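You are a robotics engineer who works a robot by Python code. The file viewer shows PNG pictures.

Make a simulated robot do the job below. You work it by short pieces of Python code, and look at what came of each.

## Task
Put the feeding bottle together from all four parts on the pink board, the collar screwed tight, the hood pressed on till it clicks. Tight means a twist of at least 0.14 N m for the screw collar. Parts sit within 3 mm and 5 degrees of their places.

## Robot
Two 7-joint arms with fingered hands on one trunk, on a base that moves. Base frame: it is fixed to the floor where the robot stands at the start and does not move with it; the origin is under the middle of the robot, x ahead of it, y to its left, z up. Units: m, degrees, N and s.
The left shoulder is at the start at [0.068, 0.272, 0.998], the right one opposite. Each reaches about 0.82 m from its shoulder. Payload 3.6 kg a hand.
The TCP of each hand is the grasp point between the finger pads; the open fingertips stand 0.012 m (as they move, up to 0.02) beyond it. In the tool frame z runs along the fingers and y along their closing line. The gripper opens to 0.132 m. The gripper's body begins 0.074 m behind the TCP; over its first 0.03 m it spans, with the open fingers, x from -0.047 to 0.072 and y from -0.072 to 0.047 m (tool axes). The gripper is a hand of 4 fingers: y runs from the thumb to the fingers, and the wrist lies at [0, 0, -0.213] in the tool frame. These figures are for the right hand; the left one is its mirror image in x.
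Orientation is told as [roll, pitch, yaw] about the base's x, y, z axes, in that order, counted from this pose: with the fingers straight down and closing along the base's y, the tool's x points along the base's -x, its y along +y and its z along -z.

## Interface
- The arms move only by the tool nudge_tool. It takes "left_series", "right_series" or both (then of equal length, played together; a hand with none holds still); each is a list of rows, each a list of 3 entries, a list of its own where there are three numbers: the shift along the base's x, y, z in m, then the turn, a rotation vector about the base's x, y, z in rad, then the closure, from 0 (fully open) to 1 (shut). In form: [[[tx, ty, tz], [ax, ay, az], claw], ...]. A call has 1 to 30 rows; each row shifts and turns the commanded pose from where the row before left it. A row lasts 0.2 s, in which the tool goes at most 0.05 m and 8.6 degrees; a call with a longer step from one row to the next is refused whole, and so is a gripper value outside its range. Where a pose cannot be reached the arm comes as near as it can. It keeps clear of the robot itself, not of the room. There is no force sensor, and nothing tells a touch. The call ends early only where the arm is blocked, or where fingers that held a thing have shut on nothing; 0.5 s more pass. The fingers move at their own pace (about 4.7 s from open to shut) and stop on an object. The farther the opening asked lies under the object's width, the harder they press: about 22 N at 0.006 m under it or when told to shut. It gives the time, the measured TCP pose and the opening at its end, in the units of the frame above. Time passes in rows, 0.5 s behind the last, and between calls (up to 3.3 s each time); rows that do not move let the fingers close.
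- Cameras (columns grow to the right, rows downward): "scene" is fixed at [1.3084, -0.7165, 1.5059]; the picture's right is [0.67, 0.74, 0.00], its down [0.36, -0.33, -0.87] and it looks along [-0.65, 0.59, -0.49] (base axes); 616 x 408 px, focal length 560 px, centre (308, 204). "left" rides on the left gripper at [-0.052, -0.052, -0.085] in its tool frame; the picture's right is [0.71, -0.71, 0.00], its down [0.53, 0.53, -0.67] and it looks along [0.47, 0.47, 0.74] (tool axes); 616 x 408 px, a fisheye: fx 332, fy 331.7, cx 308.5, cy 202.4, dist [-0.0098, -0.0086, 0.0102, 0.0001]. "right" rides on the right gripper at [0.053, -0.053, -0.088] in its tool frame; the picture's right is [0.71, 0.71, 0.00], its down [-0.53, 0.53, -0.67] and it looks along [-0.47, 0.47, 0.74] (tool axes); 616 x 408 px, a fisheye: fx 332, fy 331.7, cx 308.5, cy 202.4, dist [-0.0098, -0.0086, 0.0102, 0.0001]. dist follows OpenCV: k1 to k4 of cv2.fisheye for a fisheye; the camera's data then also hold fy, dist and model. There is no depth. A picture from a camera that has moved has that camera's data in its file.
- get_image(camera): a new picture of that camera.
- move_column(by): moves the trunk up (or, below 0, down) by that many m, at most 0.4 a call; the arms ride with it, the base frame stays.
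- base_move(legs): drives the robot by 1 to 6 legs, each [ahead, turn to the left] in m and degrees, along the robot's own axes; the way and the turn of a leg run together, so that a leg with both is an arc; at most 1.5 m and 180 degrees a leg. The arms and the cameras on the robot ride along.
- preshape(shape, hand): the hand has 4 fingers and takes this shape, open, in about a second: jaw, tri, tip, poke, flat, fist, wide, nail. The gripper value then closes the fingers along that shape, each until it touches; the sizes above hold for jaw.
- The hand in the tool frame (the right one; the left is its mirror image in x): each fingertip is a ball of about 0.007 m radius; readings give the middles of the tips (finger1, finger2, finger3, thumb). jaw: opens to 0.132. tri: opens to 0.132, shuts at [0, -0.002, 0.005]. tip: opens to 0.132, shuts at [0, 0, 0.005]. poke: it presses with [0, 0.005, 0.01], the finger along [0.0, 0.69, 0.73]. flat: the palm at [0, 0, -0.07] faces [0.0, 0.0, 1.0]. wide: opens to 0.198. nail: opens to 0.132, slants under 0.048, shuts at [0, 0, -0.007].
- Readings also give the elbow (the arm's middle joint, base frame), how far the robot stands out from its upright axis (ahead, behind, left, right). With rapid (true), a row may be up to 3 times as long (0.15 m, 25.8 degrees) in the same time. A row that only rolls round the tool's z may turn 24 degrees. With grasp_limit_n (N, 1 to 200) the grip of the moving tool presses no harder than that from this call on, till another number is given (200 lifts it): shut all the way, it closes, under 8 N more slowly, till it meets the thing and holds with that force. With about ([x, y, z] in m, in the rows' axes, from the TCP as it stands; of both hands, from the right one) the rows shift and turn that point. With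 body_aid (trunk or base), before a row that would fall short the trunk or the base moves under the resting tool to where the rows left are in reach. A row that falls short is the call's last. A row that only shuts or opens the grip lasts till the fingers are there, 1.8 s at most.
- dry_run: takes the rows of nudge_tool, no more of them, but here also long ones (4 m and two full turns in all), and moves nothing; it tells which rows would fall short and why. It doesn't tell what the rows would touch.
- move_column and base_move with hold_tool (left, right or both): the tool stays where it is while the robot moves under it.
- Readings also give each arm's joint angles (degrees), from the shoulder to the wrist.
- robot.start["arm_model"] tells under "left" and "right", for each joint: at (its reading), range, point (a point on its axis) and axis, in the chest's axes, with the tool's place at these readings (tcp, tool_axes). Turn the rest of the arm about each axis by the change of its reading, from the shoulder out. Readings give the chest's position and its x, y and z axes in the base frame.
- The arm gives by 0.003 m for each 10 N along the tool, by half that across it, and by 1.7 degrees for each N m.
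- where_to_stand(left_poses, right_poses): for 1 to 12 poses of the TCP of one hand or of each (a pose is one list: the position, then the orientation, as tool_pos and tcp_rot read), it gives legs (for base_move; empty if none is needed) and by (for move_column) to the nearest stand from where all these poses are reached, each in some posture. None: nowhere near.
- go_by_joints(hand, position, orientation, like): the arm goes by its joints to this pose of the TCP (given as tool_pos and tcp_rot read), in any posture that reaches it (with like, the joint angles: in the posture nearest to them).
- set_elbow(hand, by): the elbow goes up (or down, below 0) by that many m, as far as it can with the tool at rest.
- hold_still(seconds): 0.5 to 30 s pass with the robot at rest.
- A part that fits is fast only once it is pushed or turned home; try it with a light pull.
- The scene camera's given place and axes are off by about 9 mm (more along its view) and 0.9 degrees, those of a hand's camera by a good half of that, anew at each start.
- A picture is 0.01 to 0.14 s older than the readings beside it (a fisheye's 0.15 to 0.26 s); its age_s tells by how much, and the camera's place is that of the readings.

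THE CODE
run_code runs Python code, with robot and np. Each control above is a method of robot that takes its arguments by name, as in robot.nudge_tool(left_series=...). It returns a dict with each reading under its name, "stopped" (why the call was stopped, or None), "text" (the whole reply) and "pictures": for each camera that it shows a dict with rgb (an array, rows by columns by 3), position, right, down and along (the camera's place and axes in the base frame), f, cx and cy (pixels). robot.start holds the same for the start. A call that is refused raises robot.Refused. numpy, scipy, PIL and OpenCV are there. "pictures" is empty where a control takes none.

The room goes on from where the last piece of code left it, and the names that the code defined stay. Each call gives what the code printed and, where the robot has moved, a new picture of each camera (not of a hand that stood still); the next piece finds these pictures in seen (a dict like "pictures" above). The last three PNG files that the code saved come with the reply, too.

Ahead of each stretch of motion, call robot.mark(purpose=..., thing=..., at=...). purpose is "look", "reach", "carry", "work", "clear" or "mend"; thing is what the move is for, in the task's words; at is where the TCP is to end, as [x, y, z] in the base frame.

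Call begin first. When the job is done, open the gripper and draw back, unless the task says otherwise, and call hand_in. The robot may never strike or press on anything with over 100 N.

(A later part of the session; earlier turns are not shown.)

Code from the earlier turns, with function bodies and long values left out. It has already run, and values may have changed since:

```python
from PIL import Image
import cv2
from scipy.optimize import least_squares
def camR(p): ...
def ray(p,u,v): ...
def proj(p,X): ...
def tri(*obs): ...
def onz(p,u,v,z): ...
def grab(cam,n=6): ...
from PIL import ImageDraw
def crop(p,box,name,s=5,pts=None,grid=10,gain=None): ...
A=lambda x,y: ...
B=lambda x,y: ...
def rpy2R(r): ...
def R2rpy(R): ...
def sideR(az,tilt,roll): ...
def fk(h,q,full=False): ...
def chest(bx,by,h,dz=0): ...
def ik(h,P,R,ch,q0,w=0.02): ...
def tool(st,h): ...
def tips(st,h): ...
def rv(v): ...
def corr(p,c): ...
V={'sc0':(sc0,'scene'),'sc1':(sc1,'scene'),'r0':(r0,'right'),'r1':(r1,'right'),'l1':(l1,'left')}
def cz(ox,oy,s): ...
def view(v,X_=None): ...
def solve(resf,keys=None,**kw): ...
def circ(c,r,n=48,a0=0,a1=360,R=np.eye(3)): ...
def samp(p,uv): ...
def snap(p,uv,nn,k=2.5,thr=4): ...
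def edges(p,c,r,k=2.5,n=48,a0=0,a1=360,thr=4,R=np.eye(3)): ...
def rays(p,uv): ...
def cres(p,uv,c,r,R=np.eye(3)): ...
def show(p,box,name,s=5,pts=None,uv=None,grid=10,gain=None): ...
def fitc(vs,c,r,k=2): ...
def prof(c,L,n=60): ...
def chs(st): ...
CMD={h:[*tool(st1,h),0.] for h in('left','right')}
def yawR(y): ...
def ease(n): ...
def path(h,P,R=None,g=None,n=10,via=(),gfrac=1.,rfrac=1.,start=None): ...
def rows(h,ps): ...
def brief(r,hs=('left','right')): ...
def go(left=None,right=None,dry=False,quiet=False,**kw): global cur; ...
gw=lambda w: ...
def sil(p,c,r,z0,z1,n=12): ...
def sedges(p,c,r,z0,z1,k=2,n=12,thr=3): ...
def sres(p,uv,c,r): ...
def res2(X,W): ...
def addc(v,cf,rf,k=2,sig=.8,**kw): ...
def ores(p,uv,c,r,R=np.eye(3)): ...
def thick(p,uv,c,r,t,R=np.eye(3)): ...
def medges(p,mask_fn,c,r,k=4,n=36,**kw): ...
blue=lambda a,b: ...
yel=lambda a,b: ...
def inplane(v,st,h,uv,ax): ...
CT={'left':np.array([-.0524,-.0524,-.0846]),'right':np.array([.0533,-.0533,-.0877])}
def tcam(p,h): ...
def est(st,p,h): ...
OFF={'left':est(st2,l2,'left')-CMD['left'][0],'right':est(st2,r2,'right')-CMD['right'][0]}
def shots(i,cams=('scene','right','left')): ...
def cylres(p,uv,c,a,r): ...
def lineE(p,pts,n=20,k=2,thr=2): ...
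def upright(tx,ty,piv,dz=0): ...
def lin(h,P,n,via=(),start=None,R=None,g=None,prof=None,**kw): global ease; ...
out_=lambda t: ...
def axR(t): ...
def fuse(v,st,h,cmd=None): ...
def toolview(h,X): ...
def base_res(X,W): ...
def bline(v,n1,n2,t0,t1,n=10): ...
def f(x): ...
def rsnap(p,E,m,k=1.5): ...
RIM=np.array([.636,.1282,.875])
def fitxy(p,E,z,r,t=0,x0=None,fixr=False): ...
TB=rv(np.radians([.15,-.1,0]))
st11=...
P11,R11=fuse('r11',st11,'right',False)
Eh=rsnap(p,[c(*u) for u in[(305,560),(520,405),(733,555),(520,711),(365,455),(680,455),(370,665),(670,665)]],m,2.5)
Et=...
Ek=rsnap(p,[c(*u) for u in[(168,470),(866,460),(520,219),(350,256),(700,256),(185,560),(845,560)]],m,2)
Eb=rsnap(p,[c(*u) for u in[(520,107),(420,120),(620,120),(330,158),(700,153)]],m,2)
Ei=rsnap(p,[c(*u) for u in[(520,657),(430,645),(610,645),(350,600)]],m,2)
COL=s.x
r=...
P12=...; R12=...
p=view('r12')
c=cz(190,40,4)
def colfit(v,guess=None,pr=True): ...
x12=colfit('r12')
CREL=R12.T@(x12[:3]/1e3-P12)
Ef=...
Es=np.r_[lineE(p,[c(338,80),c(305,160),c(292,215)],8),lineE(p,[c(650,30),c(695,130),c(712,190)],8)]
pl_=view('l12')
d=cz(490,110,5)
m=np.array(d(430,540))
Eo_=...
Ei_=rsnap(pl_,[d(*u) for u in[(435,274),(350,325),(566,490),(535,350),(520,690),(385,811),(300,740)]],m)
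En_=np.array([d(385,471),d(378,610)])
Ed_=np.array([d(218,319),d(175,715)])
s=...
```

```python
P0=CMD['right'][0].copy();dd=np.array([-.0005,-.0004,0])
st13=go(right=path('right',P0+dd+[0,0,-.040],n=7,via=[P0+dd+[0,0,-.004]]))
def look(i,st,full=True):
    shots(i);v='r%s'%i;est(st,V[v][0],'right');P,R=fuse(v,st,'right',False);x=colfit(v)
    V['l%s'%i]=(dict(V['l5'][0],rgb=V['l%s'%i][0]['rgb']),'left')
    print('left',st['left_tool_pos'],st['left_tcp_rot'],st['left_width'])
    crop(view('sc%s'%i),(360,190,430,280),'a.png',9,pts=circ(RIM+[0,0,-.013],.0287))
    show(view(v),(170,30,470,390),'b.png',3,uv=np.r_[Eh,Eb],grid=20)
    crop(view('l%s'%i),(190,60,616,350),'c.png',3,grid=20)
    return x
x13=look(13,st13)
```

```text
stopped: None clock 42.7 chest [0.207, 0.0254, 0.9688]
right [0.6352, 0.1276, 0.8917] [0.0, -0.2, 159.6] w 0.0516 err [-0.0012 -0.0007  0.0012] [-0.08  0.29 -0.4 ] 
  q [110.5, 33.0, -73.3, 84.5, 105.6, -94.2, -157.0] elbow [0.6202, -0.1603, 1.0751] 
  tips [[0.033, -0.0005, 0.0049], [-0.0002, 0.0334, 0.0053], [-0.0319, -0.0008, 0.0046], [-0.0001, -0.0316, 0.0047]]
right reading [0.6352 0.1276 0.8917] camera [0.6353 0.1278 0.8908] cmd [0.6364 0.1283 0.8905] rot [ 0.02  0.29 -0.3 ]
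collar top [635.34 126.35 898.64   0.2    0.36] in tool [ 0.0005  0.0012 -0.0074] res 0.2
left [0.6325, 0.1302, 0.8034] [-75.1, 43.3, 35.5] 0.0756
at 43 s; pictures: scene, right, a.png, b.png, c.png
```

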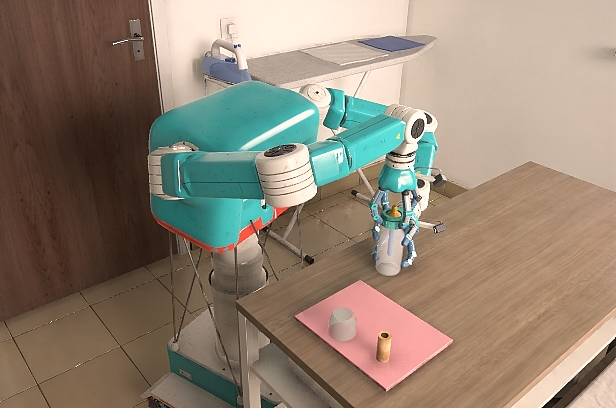

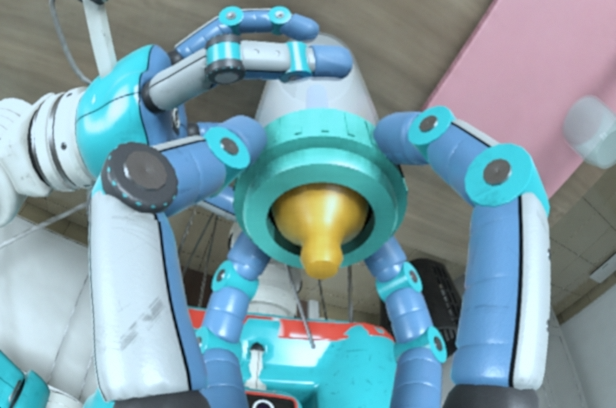

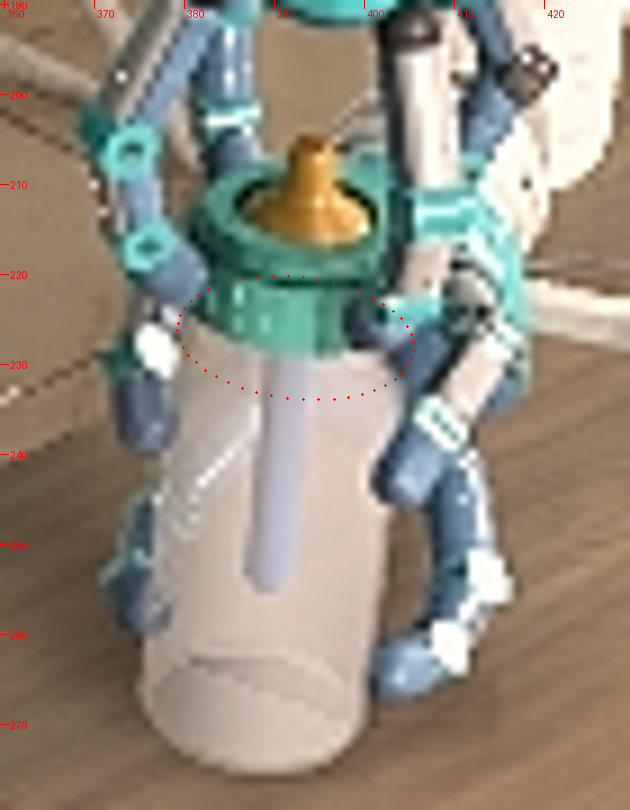

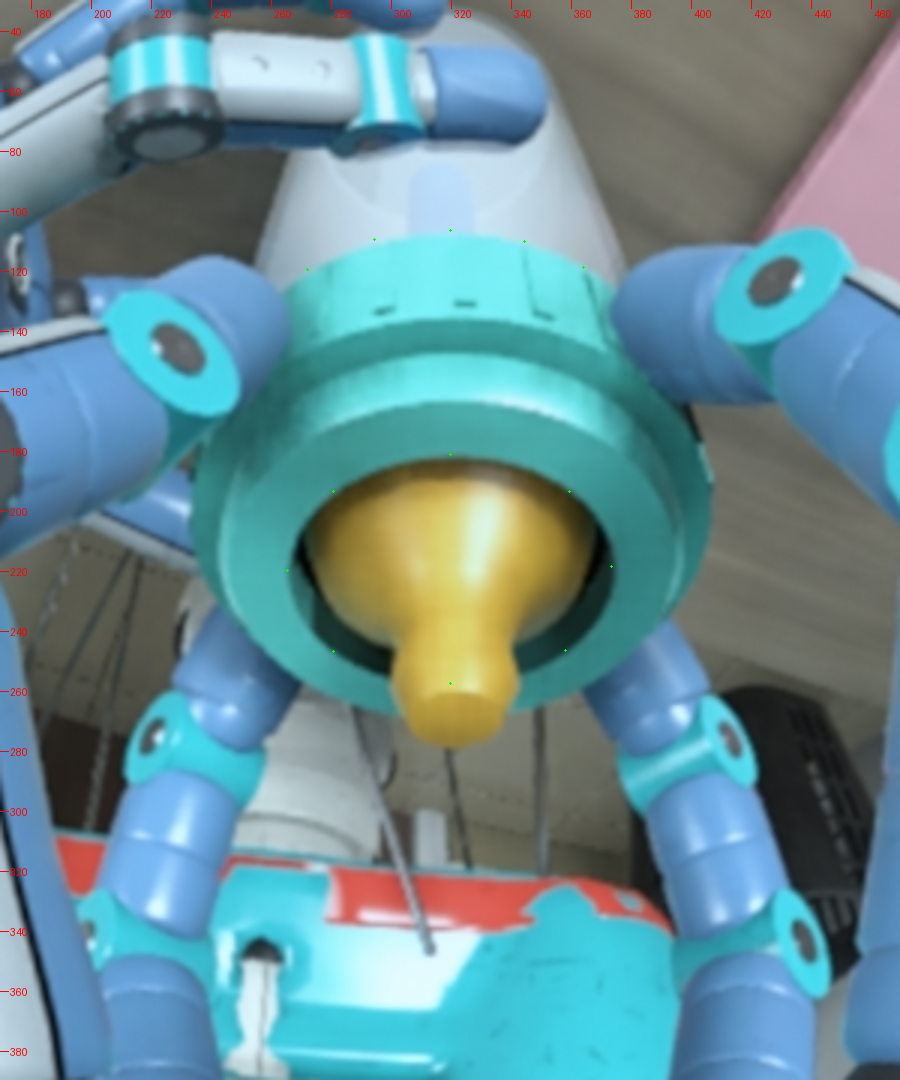

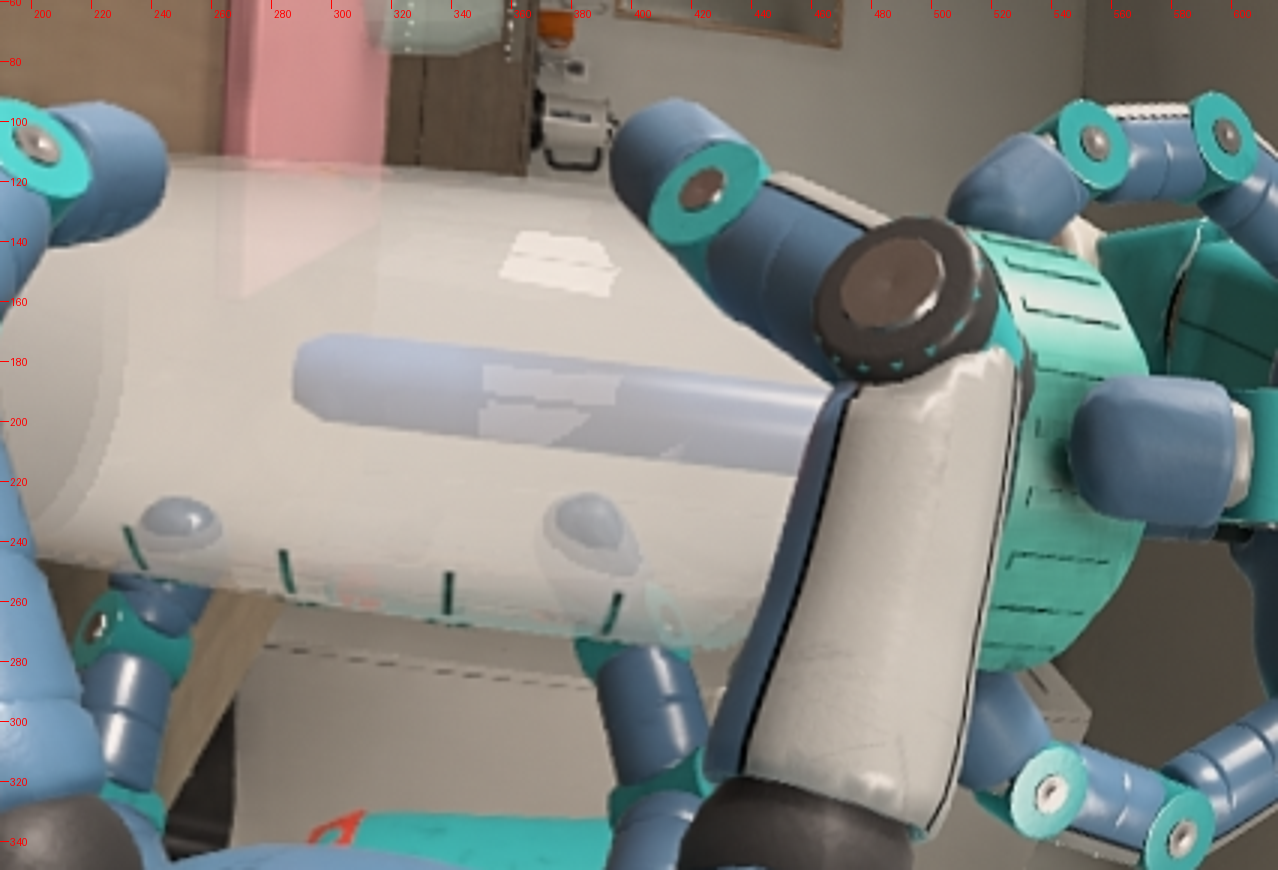

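```python
st14=go(right=path('right',CMD['right'][0]+[0,0,-.008],n=3))
x14=look(14,st14)
def nip(v):
    p=view(v);im=np.asarray(p['rgb']);a=im[230:380,280:360];m=(a[...,0]>1.5*a[...,2])&(a[...,0]>70)&(a[...,0]>a[...,1])
    ys,xs=np.nonzero(m);yb=ys.max();u=xs[ys>yb-15].mean()+280
    e,ok=snap(p,np.array([[u,yb+230.5]]),np.array([[0,1.]]),2,1);o,d=ray(p,*e[0]);x=colfit(v,pr=False)
    az=x[:2]/1e3-o[:2];t=(np.linalg.norm(az)+.0045)/np.linalg.norm(d[:2]);z=o[2]+t*d[2]
    print('nipple px',e[0],'z',round(z,4),'above collar',round(z*1e3-x[2],2))
nip('r13');nip('r14')
```

```text
stopped: None clock 43.8 chest [0.2067, 0.0253, 0.9689]
right [0.6353, 0.1277, 0.8866] [-0.1, -0.3, 159.7] w 0.0516 err [-0.0011 -0.0006  0.0041] [ 0.05  0.35 -0.3 ] 
  q [109.8, 33.1, -73.5, 85.0, 105.0, -93.6, -156.8] elbow [0.6243, -0.1623, 1.0703] 
  tips [[0.033, -0.0005, 0.0049], [-0.0002, 0.0334, 0.0053], [-0.0319, -0.0008, 0.0046], [-0.0001, -0.0316, 0.0047]]
right reading [0.6353 0.1277 0.8866] camera [0.6352 0.1268 0.8849] cmd [0.6364 0.1283 0.8825] rot [ 0.13  0.35 -0.27]
collar top [635.36 125.88 893.49   0.34   0.18] in tool [ 0.0005  0.0012 -0.0077] res 0.21
left [0.6327, 0.13, 0.8033] [-75.0, 43.4, 35.6] 0.076
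nipple px [318.0208 340.1   ] z 0.9357 above collar 37.09
nipple px [318.3826 344.9   ] z 0.9316 above collar 38.14
at 44 s; pictures: scene, right, a.png, b.png, c.png
```

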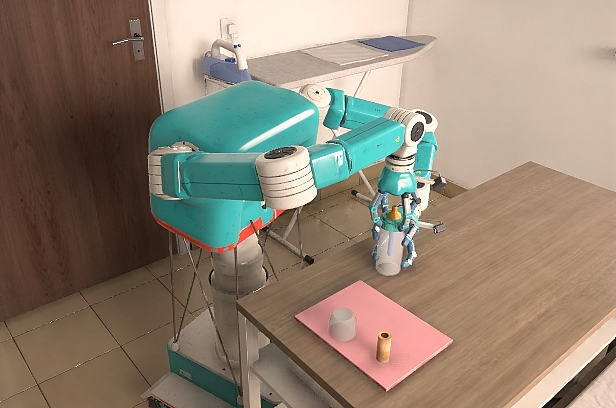

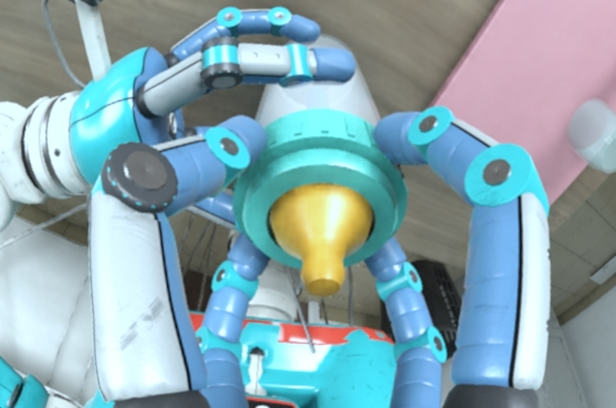

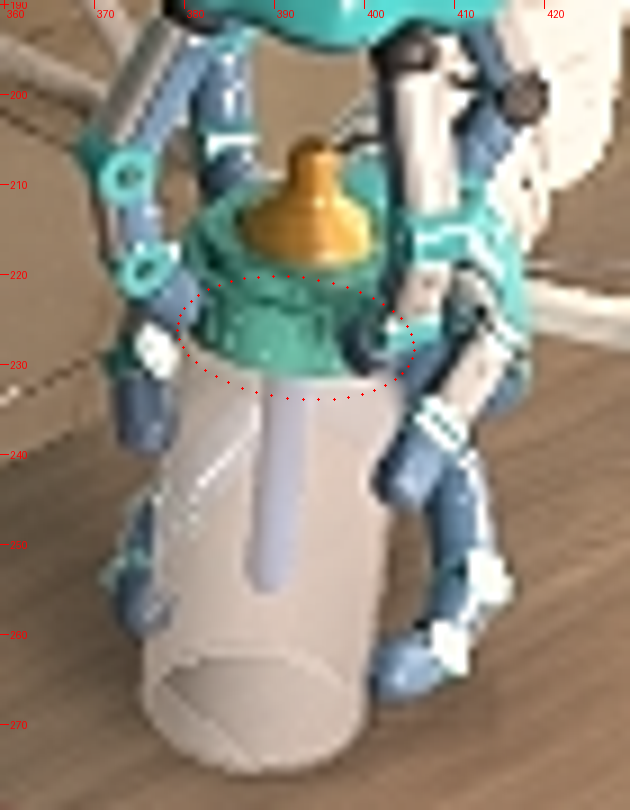

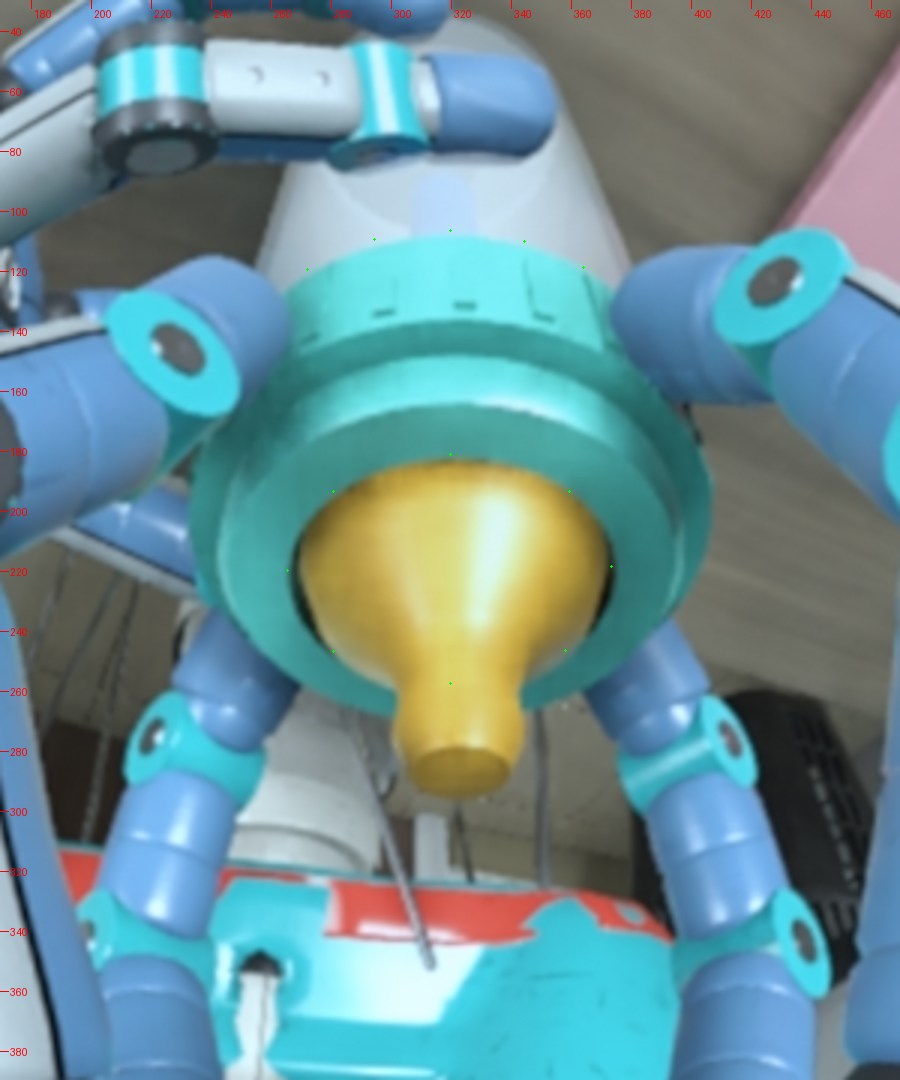

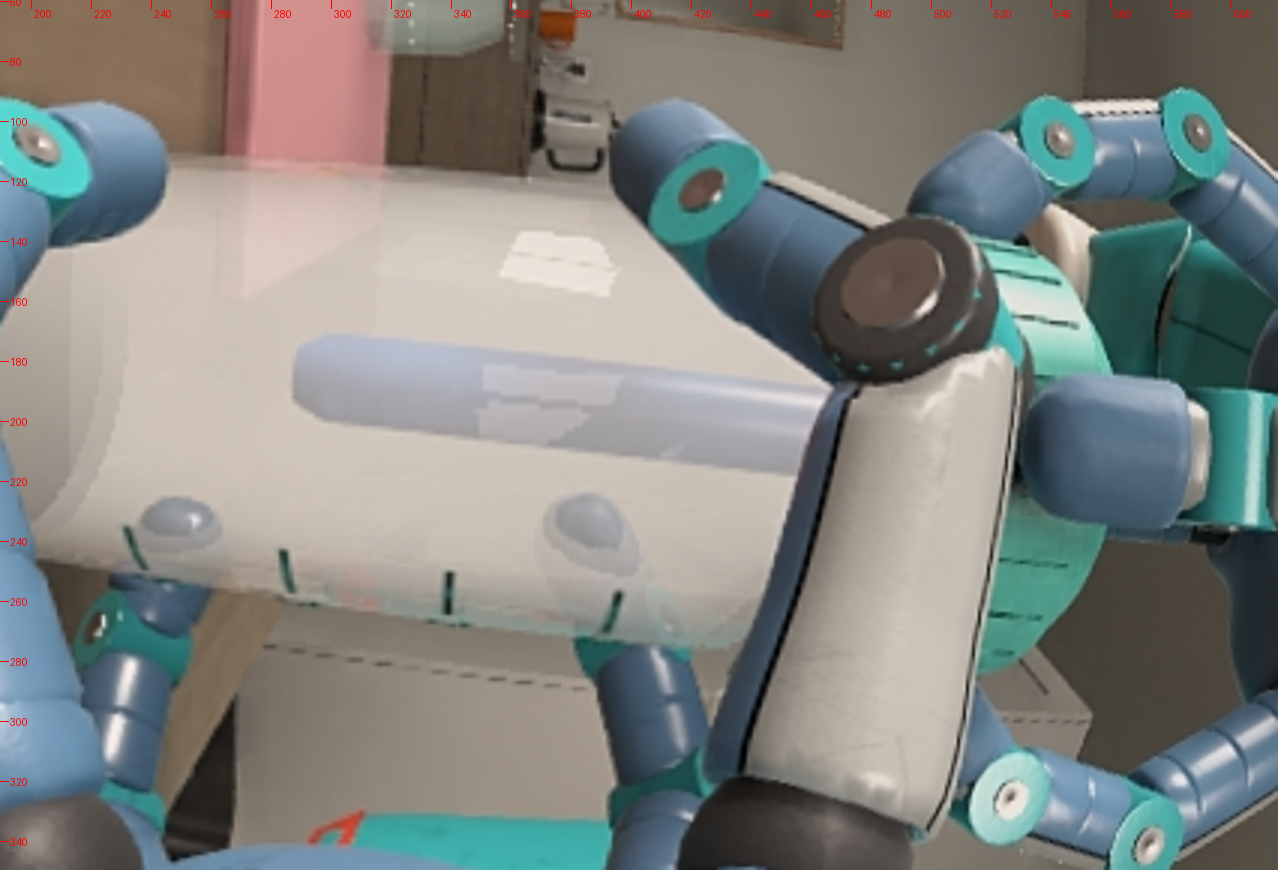

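```python
def nip(v):
    p=view(v);im=np.asarray(p['rgb']);a=im[230:380,280:360];m=(a[...,1]>1.4*a[...,2])&(a[...,0]>60)&(a[...,0]>a[...,1])&(a[...,0]<1.6*a[...,1])
    m=cv2.morphologyEx(m.astype(np.uint8),cv2.MORPH_OPEN,np.ones((5,5),np.uint8))
    ys,xs=np.nonzero(m);yb=ys.max();u=xs[ys>yb-15].mean()+280
    e,ok=snap(p,np.array([[u,yb+230.5]]),np.array([[0,1.]]),2,1);o,d=ray(p,*e[0]);x=colfit(v,pr=False)
    az=x[:2]/1e3-o[:2];t=(np.linalg.norm(az)+.0042)/np.linalg.norm(d[:2]);z=o[2]+t*d[2]
    print('nipple px',e[0],'z',round(z,4),'above collar',round(z*1e3-x[2],2))
nip('r13');nip('r14')
def ribs(v,x=None):
    p=view(v);x=colfit(v,pr=False) if x is None else x;P,R=V[v][0]['tool'];az=np.degrees(np.arctan2(*(R@CT['right'])[1::-1]));Rr=axR(x[3:])
    return np.array([samp(p,proj(p,circ(x[:3]/1e3+dz*Rr[:,2],.0289,720,az-36,az+36,Rr))) for dz in np.linspace(-.0241,-.005,90)])
def ribshow(vs,name='d.png'):
    o=[]
    for v in vs:
        a=ribs(v).mean(2);a=a-cv2.GaussianBlur(a,(0,0),sigmaX=25,sigmaY=.1);o+=[np.clip(128+a/a.std()*35,0,255),np.zeros((3,720))]
    im=Image.fromarray(np.concatenate(o).astype(np.uint8)).convert('RGB');d=ImageDraw.Draw(im)
    for k in range(10,720,50): d.line([k,0,k,6],fill='red')
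    im.save(name)
def screw(deg,dz,step=14):
    P0,Ra,g=CMD['right'];n=max(2,int(np.ceil(abs(deg)*1.33/step)));c0=P0+Ra@CREL;o=[]
    for s in ease(n):
        R=Ra@rv([0,0,np.radians(deg*s)]);o.append((c0+[0,0,dz*s]-R@CREL,R,g))
    return o
robot.mark(purpose='work',thing='the screw collar (screw it tight)',at=[.636,.127,.879])
try: st15=go(right=screw(135,-.0012,20))
except robot.Refused as e:
    print(e);st15=go(right=screw(135,-.0012,8.5))
x15=look(15,st15);nip('r15');ribshow(['r13','r14','r15'],'a.png')
```

```text
nipple px [320.9951 278.7   ] z 0.9163 above collar 17.7
nipple px [322.9474 296.    ] z 0.9168 above collar 23.31
stopped: None clock 46.1 chest [0.2068, 0.0254, 0.9686]
right [0.6379, 0.1263, 0.8854] [-0.1, -0.3, 25.0] w 0.0522 err [ 0.0003 -0.0001  0.0041] [-0.11 -0.21 -0.  ] 
  q [117.8, 34.8, -85.4, 85.6, 113.0, -85.3, -24.7] elbow [0.6084, -0.1632, 1.1108] 
  tips [[0.033, -0.0005, 0.0049], [-0.0002, 0.0334, 0.0053], [-0.0319, -0.0008, 0.0046], [-0.0001, -0.0316, 0.0047]]
right reading [0.6379 0.1263 0.8854] camera [0.6379 0.1253 0.8846] cmd [0.6376 0.1264 0.8813] rot [-0.05 -0.43 -0.07]
collar top [636.64 126.87 892.75  -0.2   -0.16] in tool [ 0.0006  0.0015 -0.0078] res 0.22
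left [0.6326, 0.1302, 0.8033] [-74.9, 43.4, 35.6] 0.076
nipple px [318.2779 292.4   ] z 0.9147 above collar 21.95
at 46 s; pictures: scene, right, b.png, c.png, a.png
```

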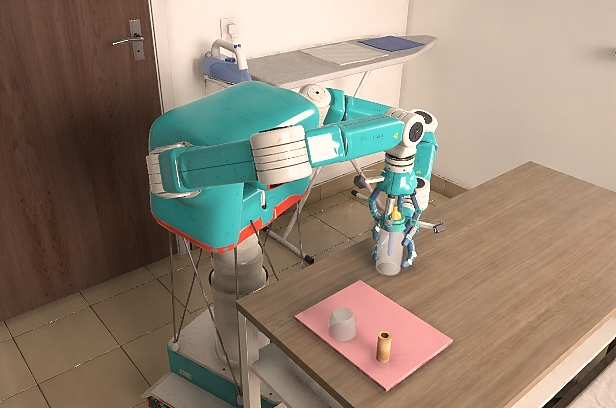

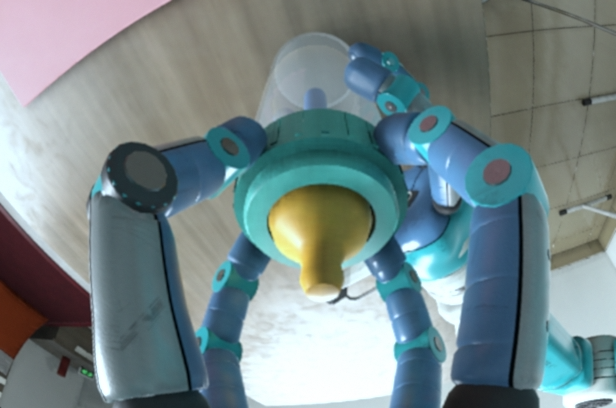

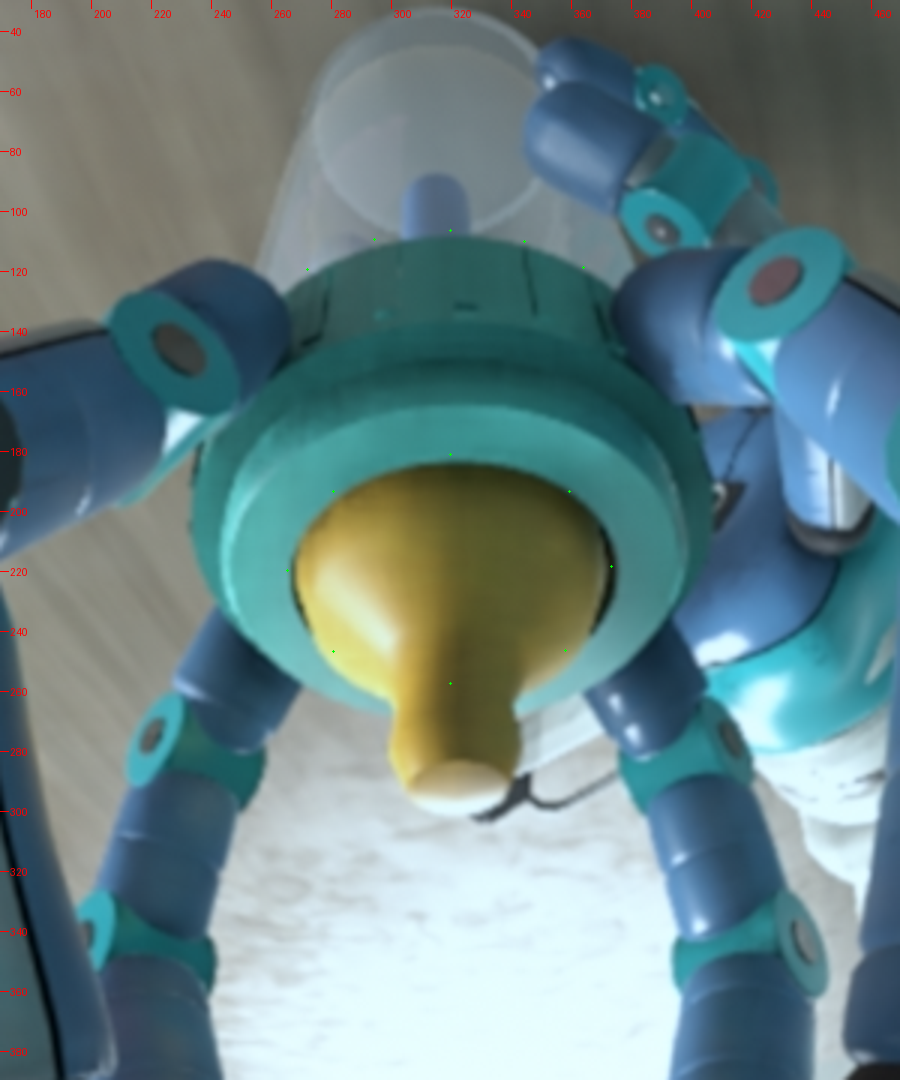

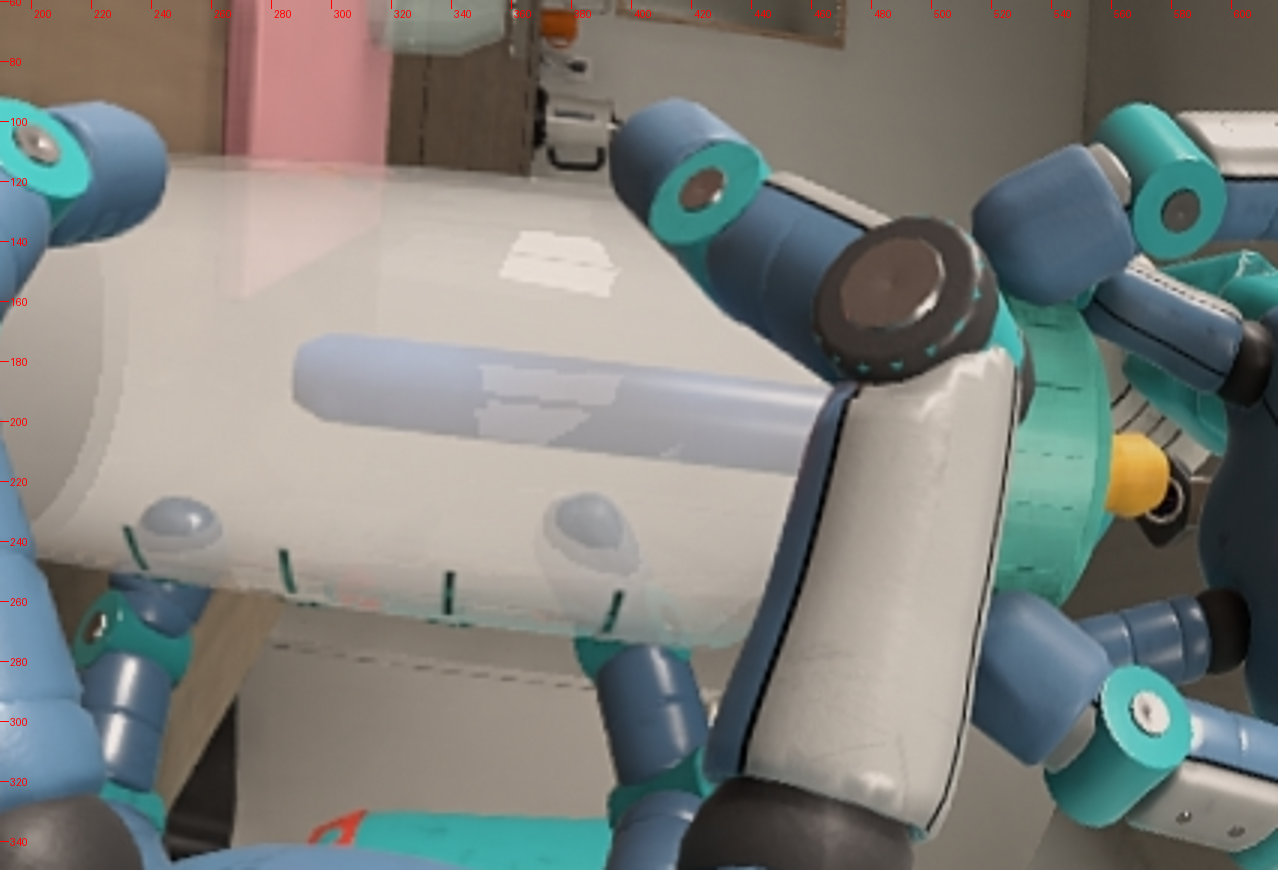

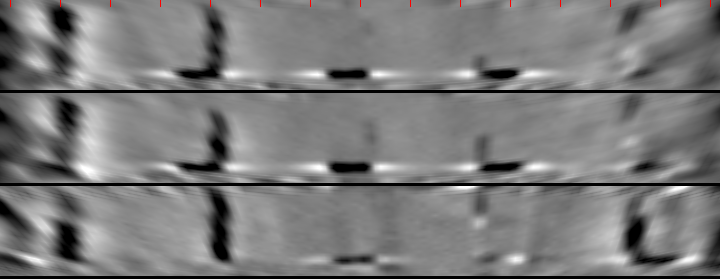

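```python
st16=go(right=screw(180,-.0014,20))
x16=look(16,st16);nip('r16');ribshow(['r14','r15','r16'],'a.png')
```

```text
stopped: None clock 49.0 chest [0.2073, 0.0243, 0.9697]
right [0.6338, 0.1258, 0.8822] [-0.5, 0.0, -155.2] w 0.0515 err [-0.0018 -0.002   0.0023] [ 0.3   0.31 -0.2 ] 
  q [137.0, 31.3, -114.5, 85.6, 137.8, -66.9, 142.4] elbow [0.5564, -0.1389, 1.1892] 
  tips [[0.033, -0.0005, 0.0049], [-0.0006, 0.0335, 0.0048], [-0.0319, -0.0008, 0.0046], [-0.0001, -0.0316, 0.0047]]
right reading [0.6338 0.1258 0.8822] camera [0.6348 0.1258 0.8822] cmd [0.6356 0.1278 0.8799] rot [ 0.19  0.31 -0.18]
collar top [635.32 124.94 889.87   0.13   0.2 ] in tool [ 0.0006  0.0011 -0.0077] res 0.2
left [0.6325, 0.13, 0.8033] [-75.0, 43.3, 35.7] 0.076
nipple px [324.022 304.2  ] z 0.9161 above collar 26.18
at 49 s; pictures: scene, right, b.png, c.png, a.png
```

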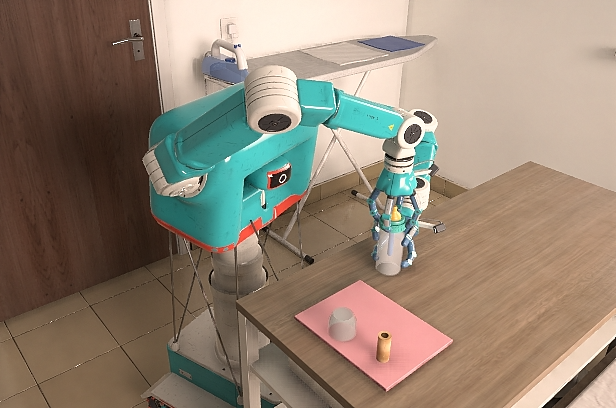

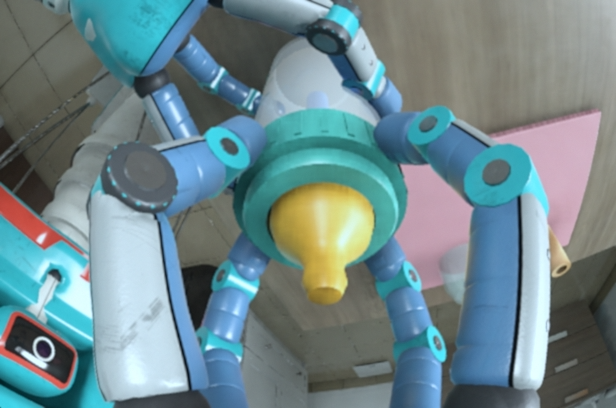

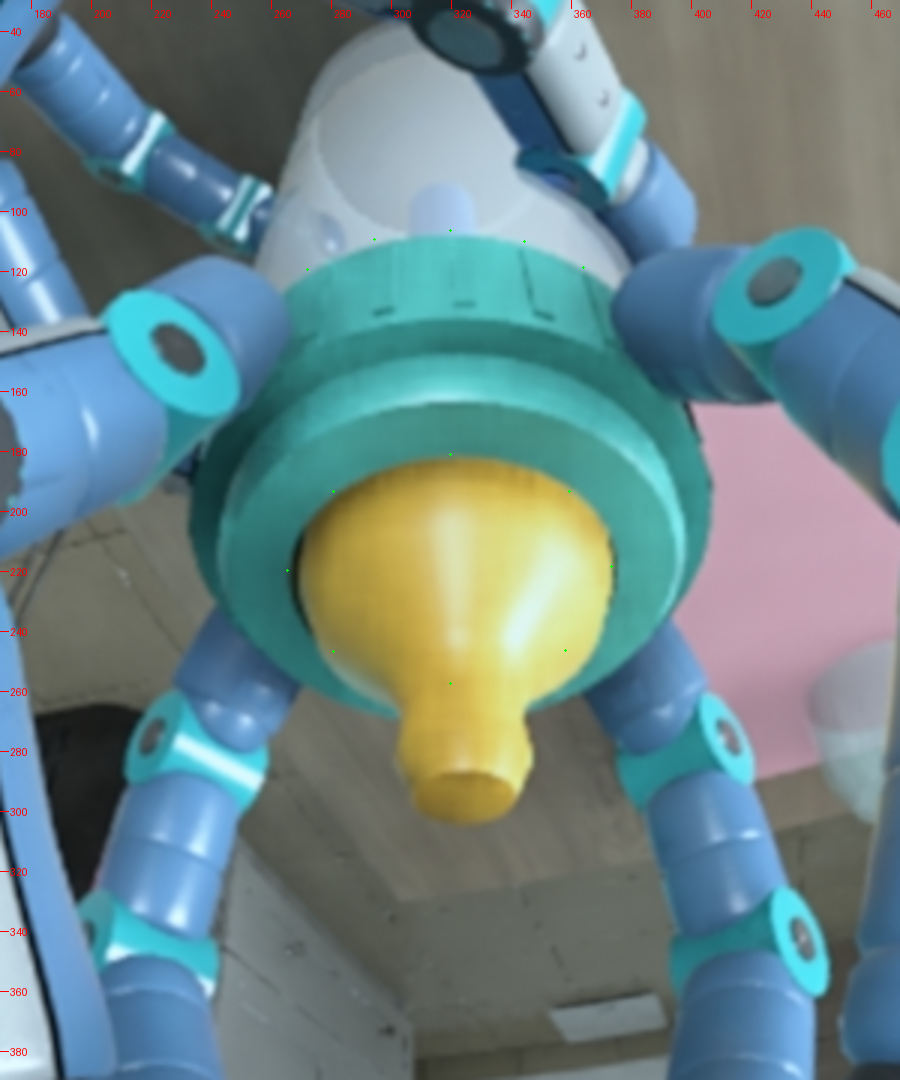

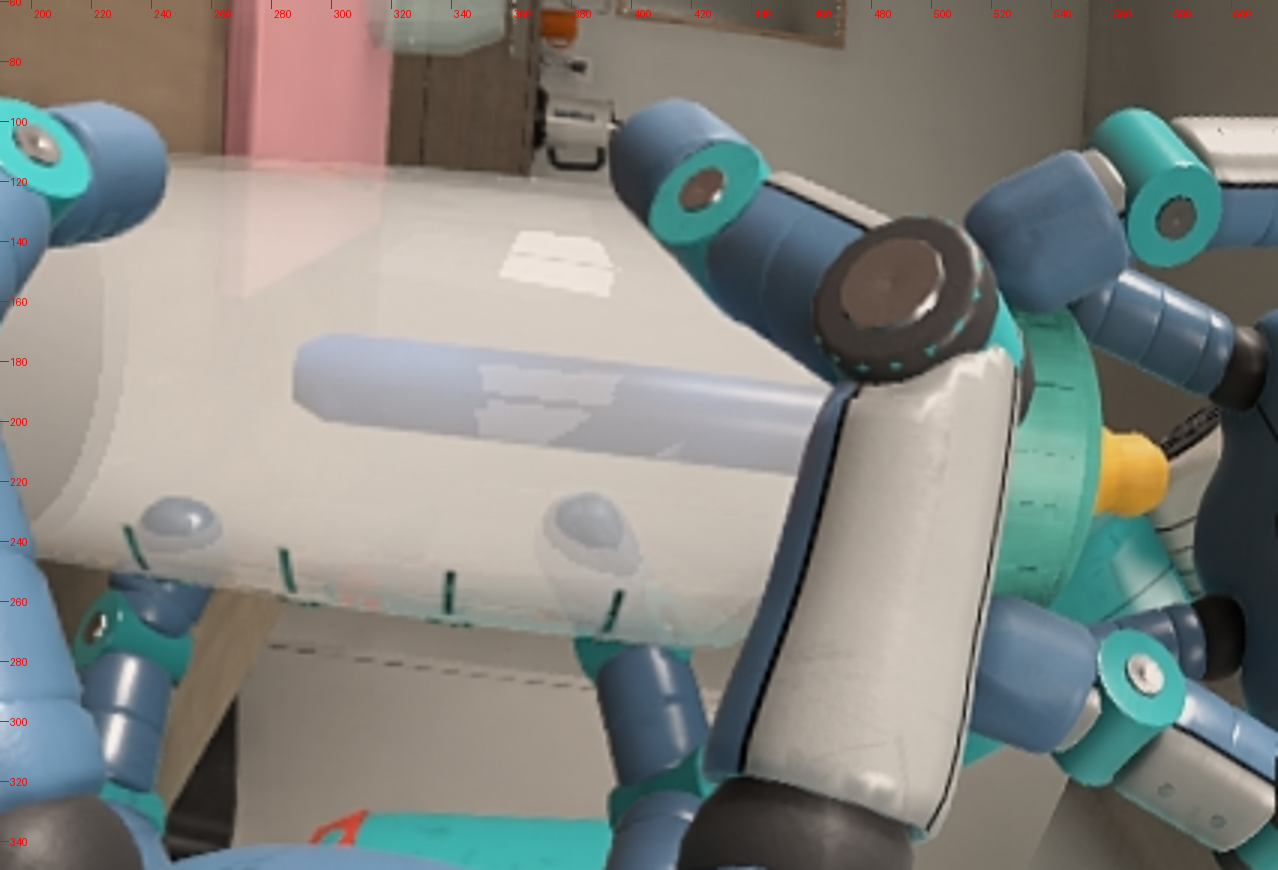

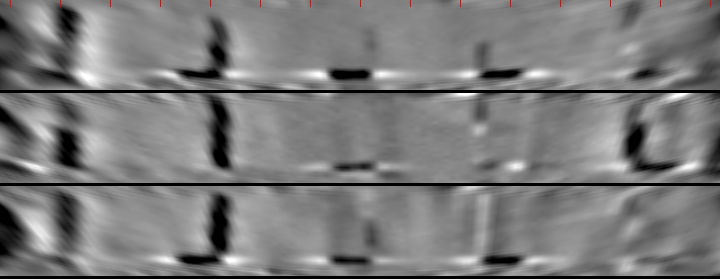

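```python
robot.mark(purpose='work',thing='the screw collar (grip anew to screw on)',at=[.636,.126,.884])
P0=CMD['right'][0].copy()
r=go(right=path('right',P0+[0,0,.001],g=gw(.069),n=1)*2,quiet=True);print(r['right_width'])
def rewind(deg,P,step=23):
    P0,Ra,g=CMD['right'];n=int(np.ceil(deg*1.33/step));return [(P0+(np.array(P)-P0)*min(1,3*s),Ra@rv([0,0,-np.radians(deg*s)]),g) for s in ease(n)]
if r['right_width']>.065:
    r=go(right=rewind(318,[.6367,.1268,.8825]))
    shots('17a',('right',));fuse('r17a',r,'right',False);colfit('r17a');nip('r17a')
    st17=go(right=path('right',CMD['right'][0],g=1,n=1),grasp_limit_n=8)
    x17=look(17,st17);nip('r17');ribshow(['r16','r17a','r17'],'a.png')
```

```text
0.0658
stopped: None clock 54.2 chest [0.2075, 0.0242, 0.9702]
right [0.6362, 0.1254, 0.8835] [-0.1, 0.0, 162.9] w 0.068 err [-0.0005 -0.0014  0.001 ] [-0.05  0.07 -0.1 ] 
  q [108.8, 33.0, -72.4, 85.6, 103.9, -94.4, -159.6] elbow [0.6211, -0.1634, 1.0685] 
  tips [[0.0414, -0.0001, 0.0053], [0.0005, 0.0408, 0.0058], [-0.0406, 0.0001, 0.0049], [-0.0005, -0.0417, 0.0056]]
collar top [636.12 126.08 890.16   0.17   0.32] in tool [-0.0007 -0.0007 -0.0068] res 0.23
nipple px [315.2473 300.5   ] z 0.9162 above collar 26.05
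stopped: None clock 55.7 chest [0.2076, 0.0243, 0.9702]
right [0.6351, 0.1253, 0.8836] [-0.1, -0.1, 162.7] w 0.0515 err [-0.0016 -0.0015  0.0011] [-0.02  0.17 -0.3 ] 
  q [108.7, 33.0, -72.5, 85.6, 103.8, -94.4, -159.5] elbow [0.6235, -0.1631, 1.0694] 
  tips [[0.032, 0.0002, 0.0046], [0.0002, 0.0315, 0.0048], [-0.0341, 0.0003, 0.0043], [-0.0004, -0.0337, 0.0048]]
right reading [0.6351 0.1253 0.8836] camera [0.6359 0.1254 0.883 ] cmd [0.6367 0.1268 0.8825] rot [-0.12  0.15 -0.29]
collar top [634.67 125.78 890.82   0.32   0.06] in tool [-0.0009 -0.0002 -0.0075] res 0.26
left [0.6322, 0.1296, 0.8021] [-74.9, 43.4, 35.6] 0.0756
nipple px [316.0062 303.3   ] z 0.9167 above collar 25.92
at 56 s; pictures: scene, right, b.png, c.png, a.png
```

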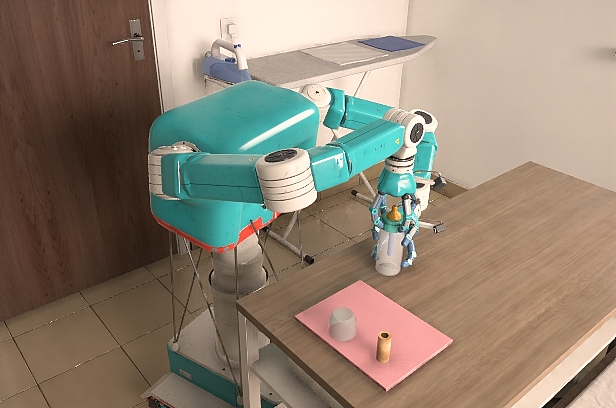

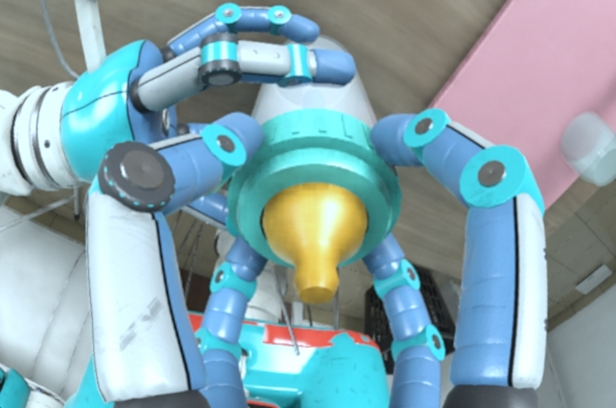

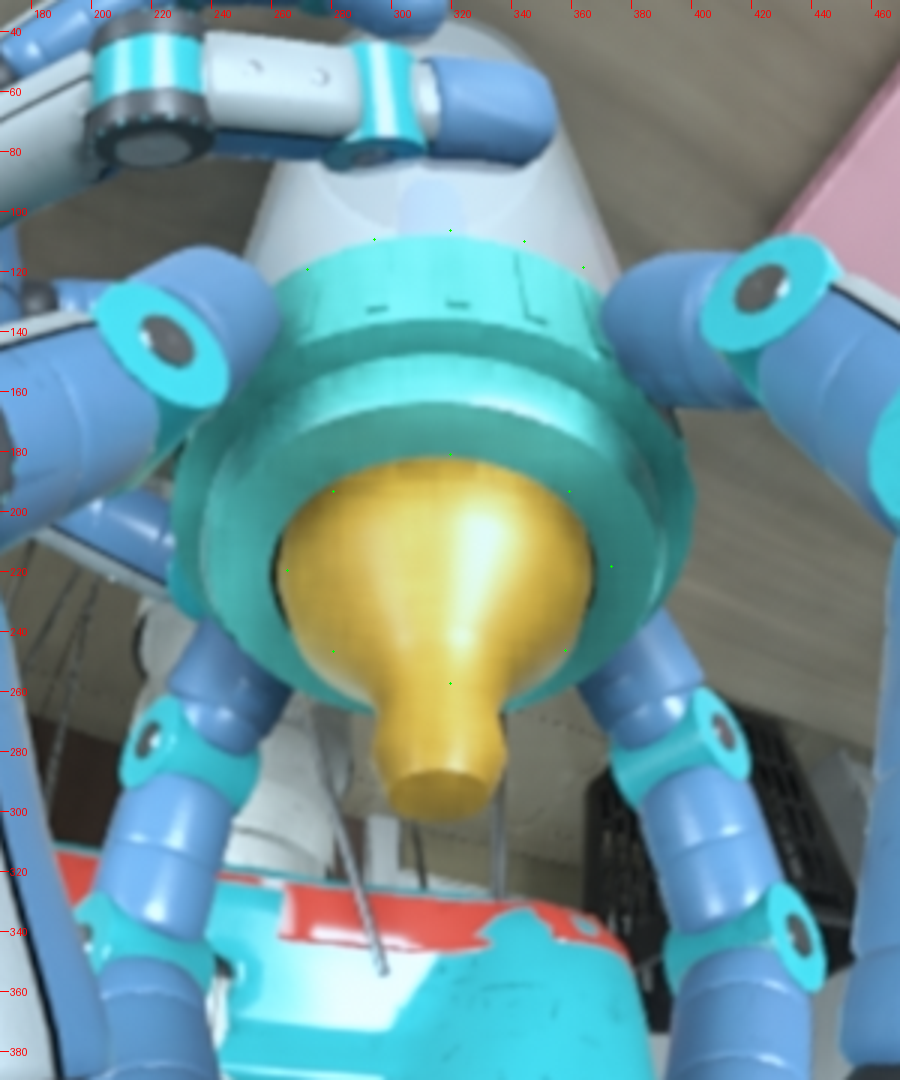

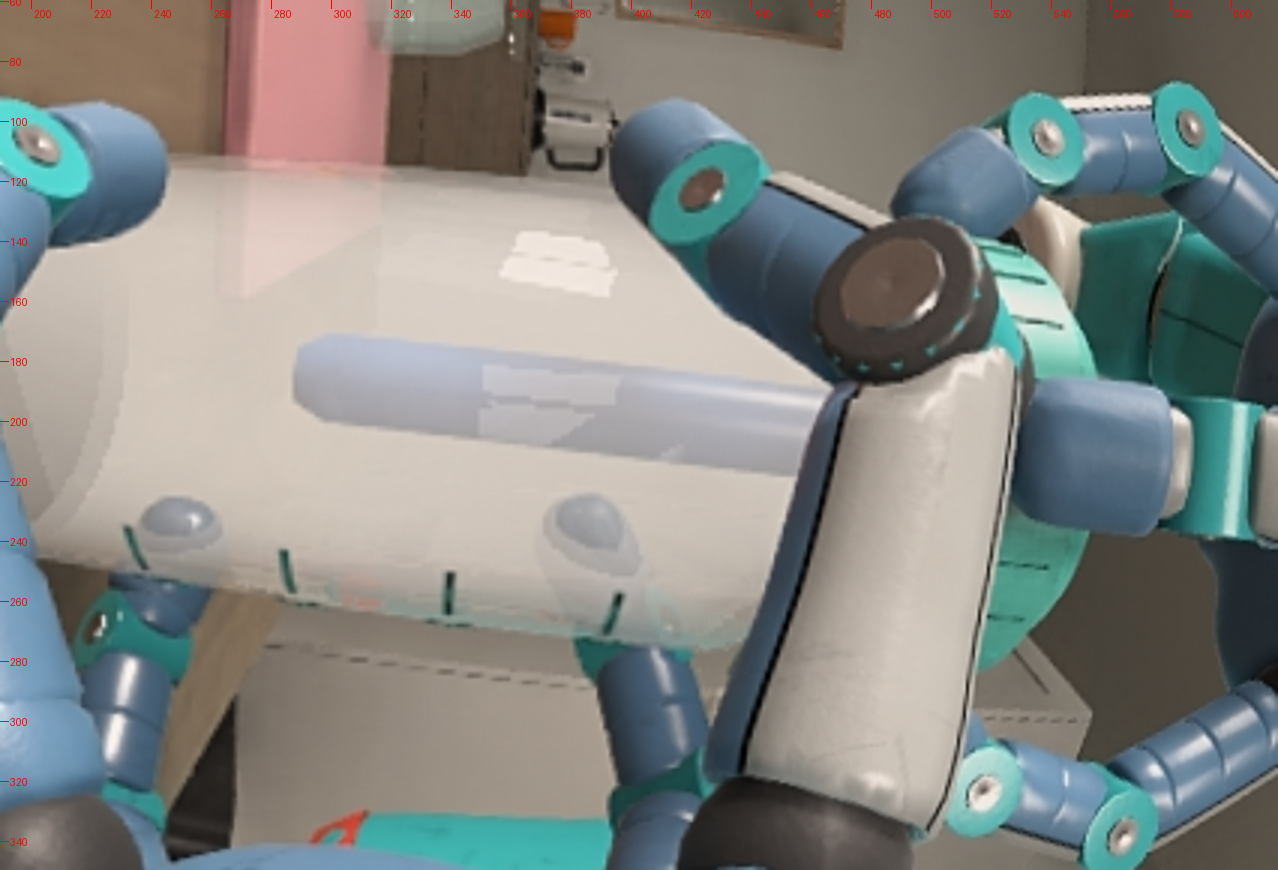

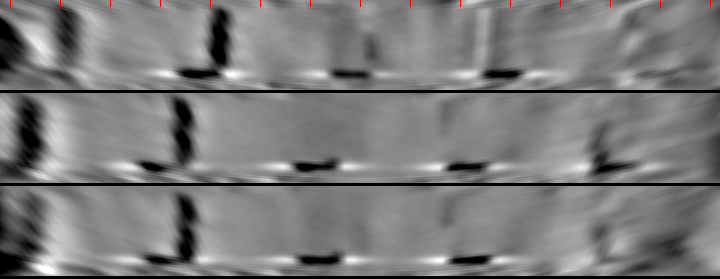

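```python
CREL=np.array([-.001,-.0006,-.0075])
def ribphase(v):
    a=ribs(v).mean(2);a=a-cv2.GaussianBlur(a,(0,0),sigmaX=25,sigmaY=.1);s=a[20:65,120:290].mean(0);return round((s.argmin()+120)/10,1)
def marks(v):
    im=np.asarray(V[v][0]['rgb']);o=[]
    for u0,u1,v0,v1 in[(278,292,225,258),(334,344,232,264)]:
        w=np.clip(np.median(im[v0:v1,u0:u1,0])-25-im[v0:v1,u0:u1,0],0,None);o.append(round(float((w.sum(1)*np.arange(v0,v1)).sum()/max(w.sum(),1e-9)),1))
    return o
print([(ribphase('r%s'%i),marks('l%s'%i)) for i in(14,15,16,17)])
robot.mark(purpose='work',thing='the screw collar (screw it tight)',at=[.636,.126,.880])
st18=go(right=screw(93,-.0016,20))
x18=look(18,st18);nip('r18');ribshow(['r17','r18'],'a.png');print(ribphase('r18'),marks('l18'))
```

```text
[(np.float64(21.8), [250.4, 257.6]), (np.float64(21.9), [250.4, 257.6]), (np.float64(18.5), [250.3, 257.6]), (np.float64(18.5), [250.4, 257.6])]
stopped: None clock 58.4 chest [0.2075, 0.0243, 0.9698]
right [0.6333, 0.1258, 0.8826] [-0.3, 0.0, 69.9] w 0.0518 err [-0.0017 -0.0011  0.0017] [-0.25 -0.18 -0.1 ] 
  q [114.2, 34.2, -80.6, 86.1, 109.4, -88.5, -67.9] elbow [0.6139, -0.1642, 1.0942] 
  tips [[0.032, 0.0002, 0.0046], [0.0002, 0.0315, 0.0048], [-0.0341, 0.0003, 0.0043], [-0.0004, -0.0337, 0.0048]]
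right reading [0.6333 0.1258 0.8826] camera [0.6337 0.1261 0.8814] cmd [0.635  0.1269 0.8809] rot [-0.24 -0.22 -0.18]
collar top [633.93 126.72 890.01   0.14  -0.05] in tool [-0.0009 -0.0002 -0.008 ] res 0.21
left [0.6321, 0.1297, 0.8021] [-74.9, 43.4, 35.5] 0.0759
nipple px [313.4674 307.2   ] z 0.9167 above collar 26.71
21.3 [250.5, 257.6]
at 58 s; pictures: scene, right, b.png, c.png, a.png
```

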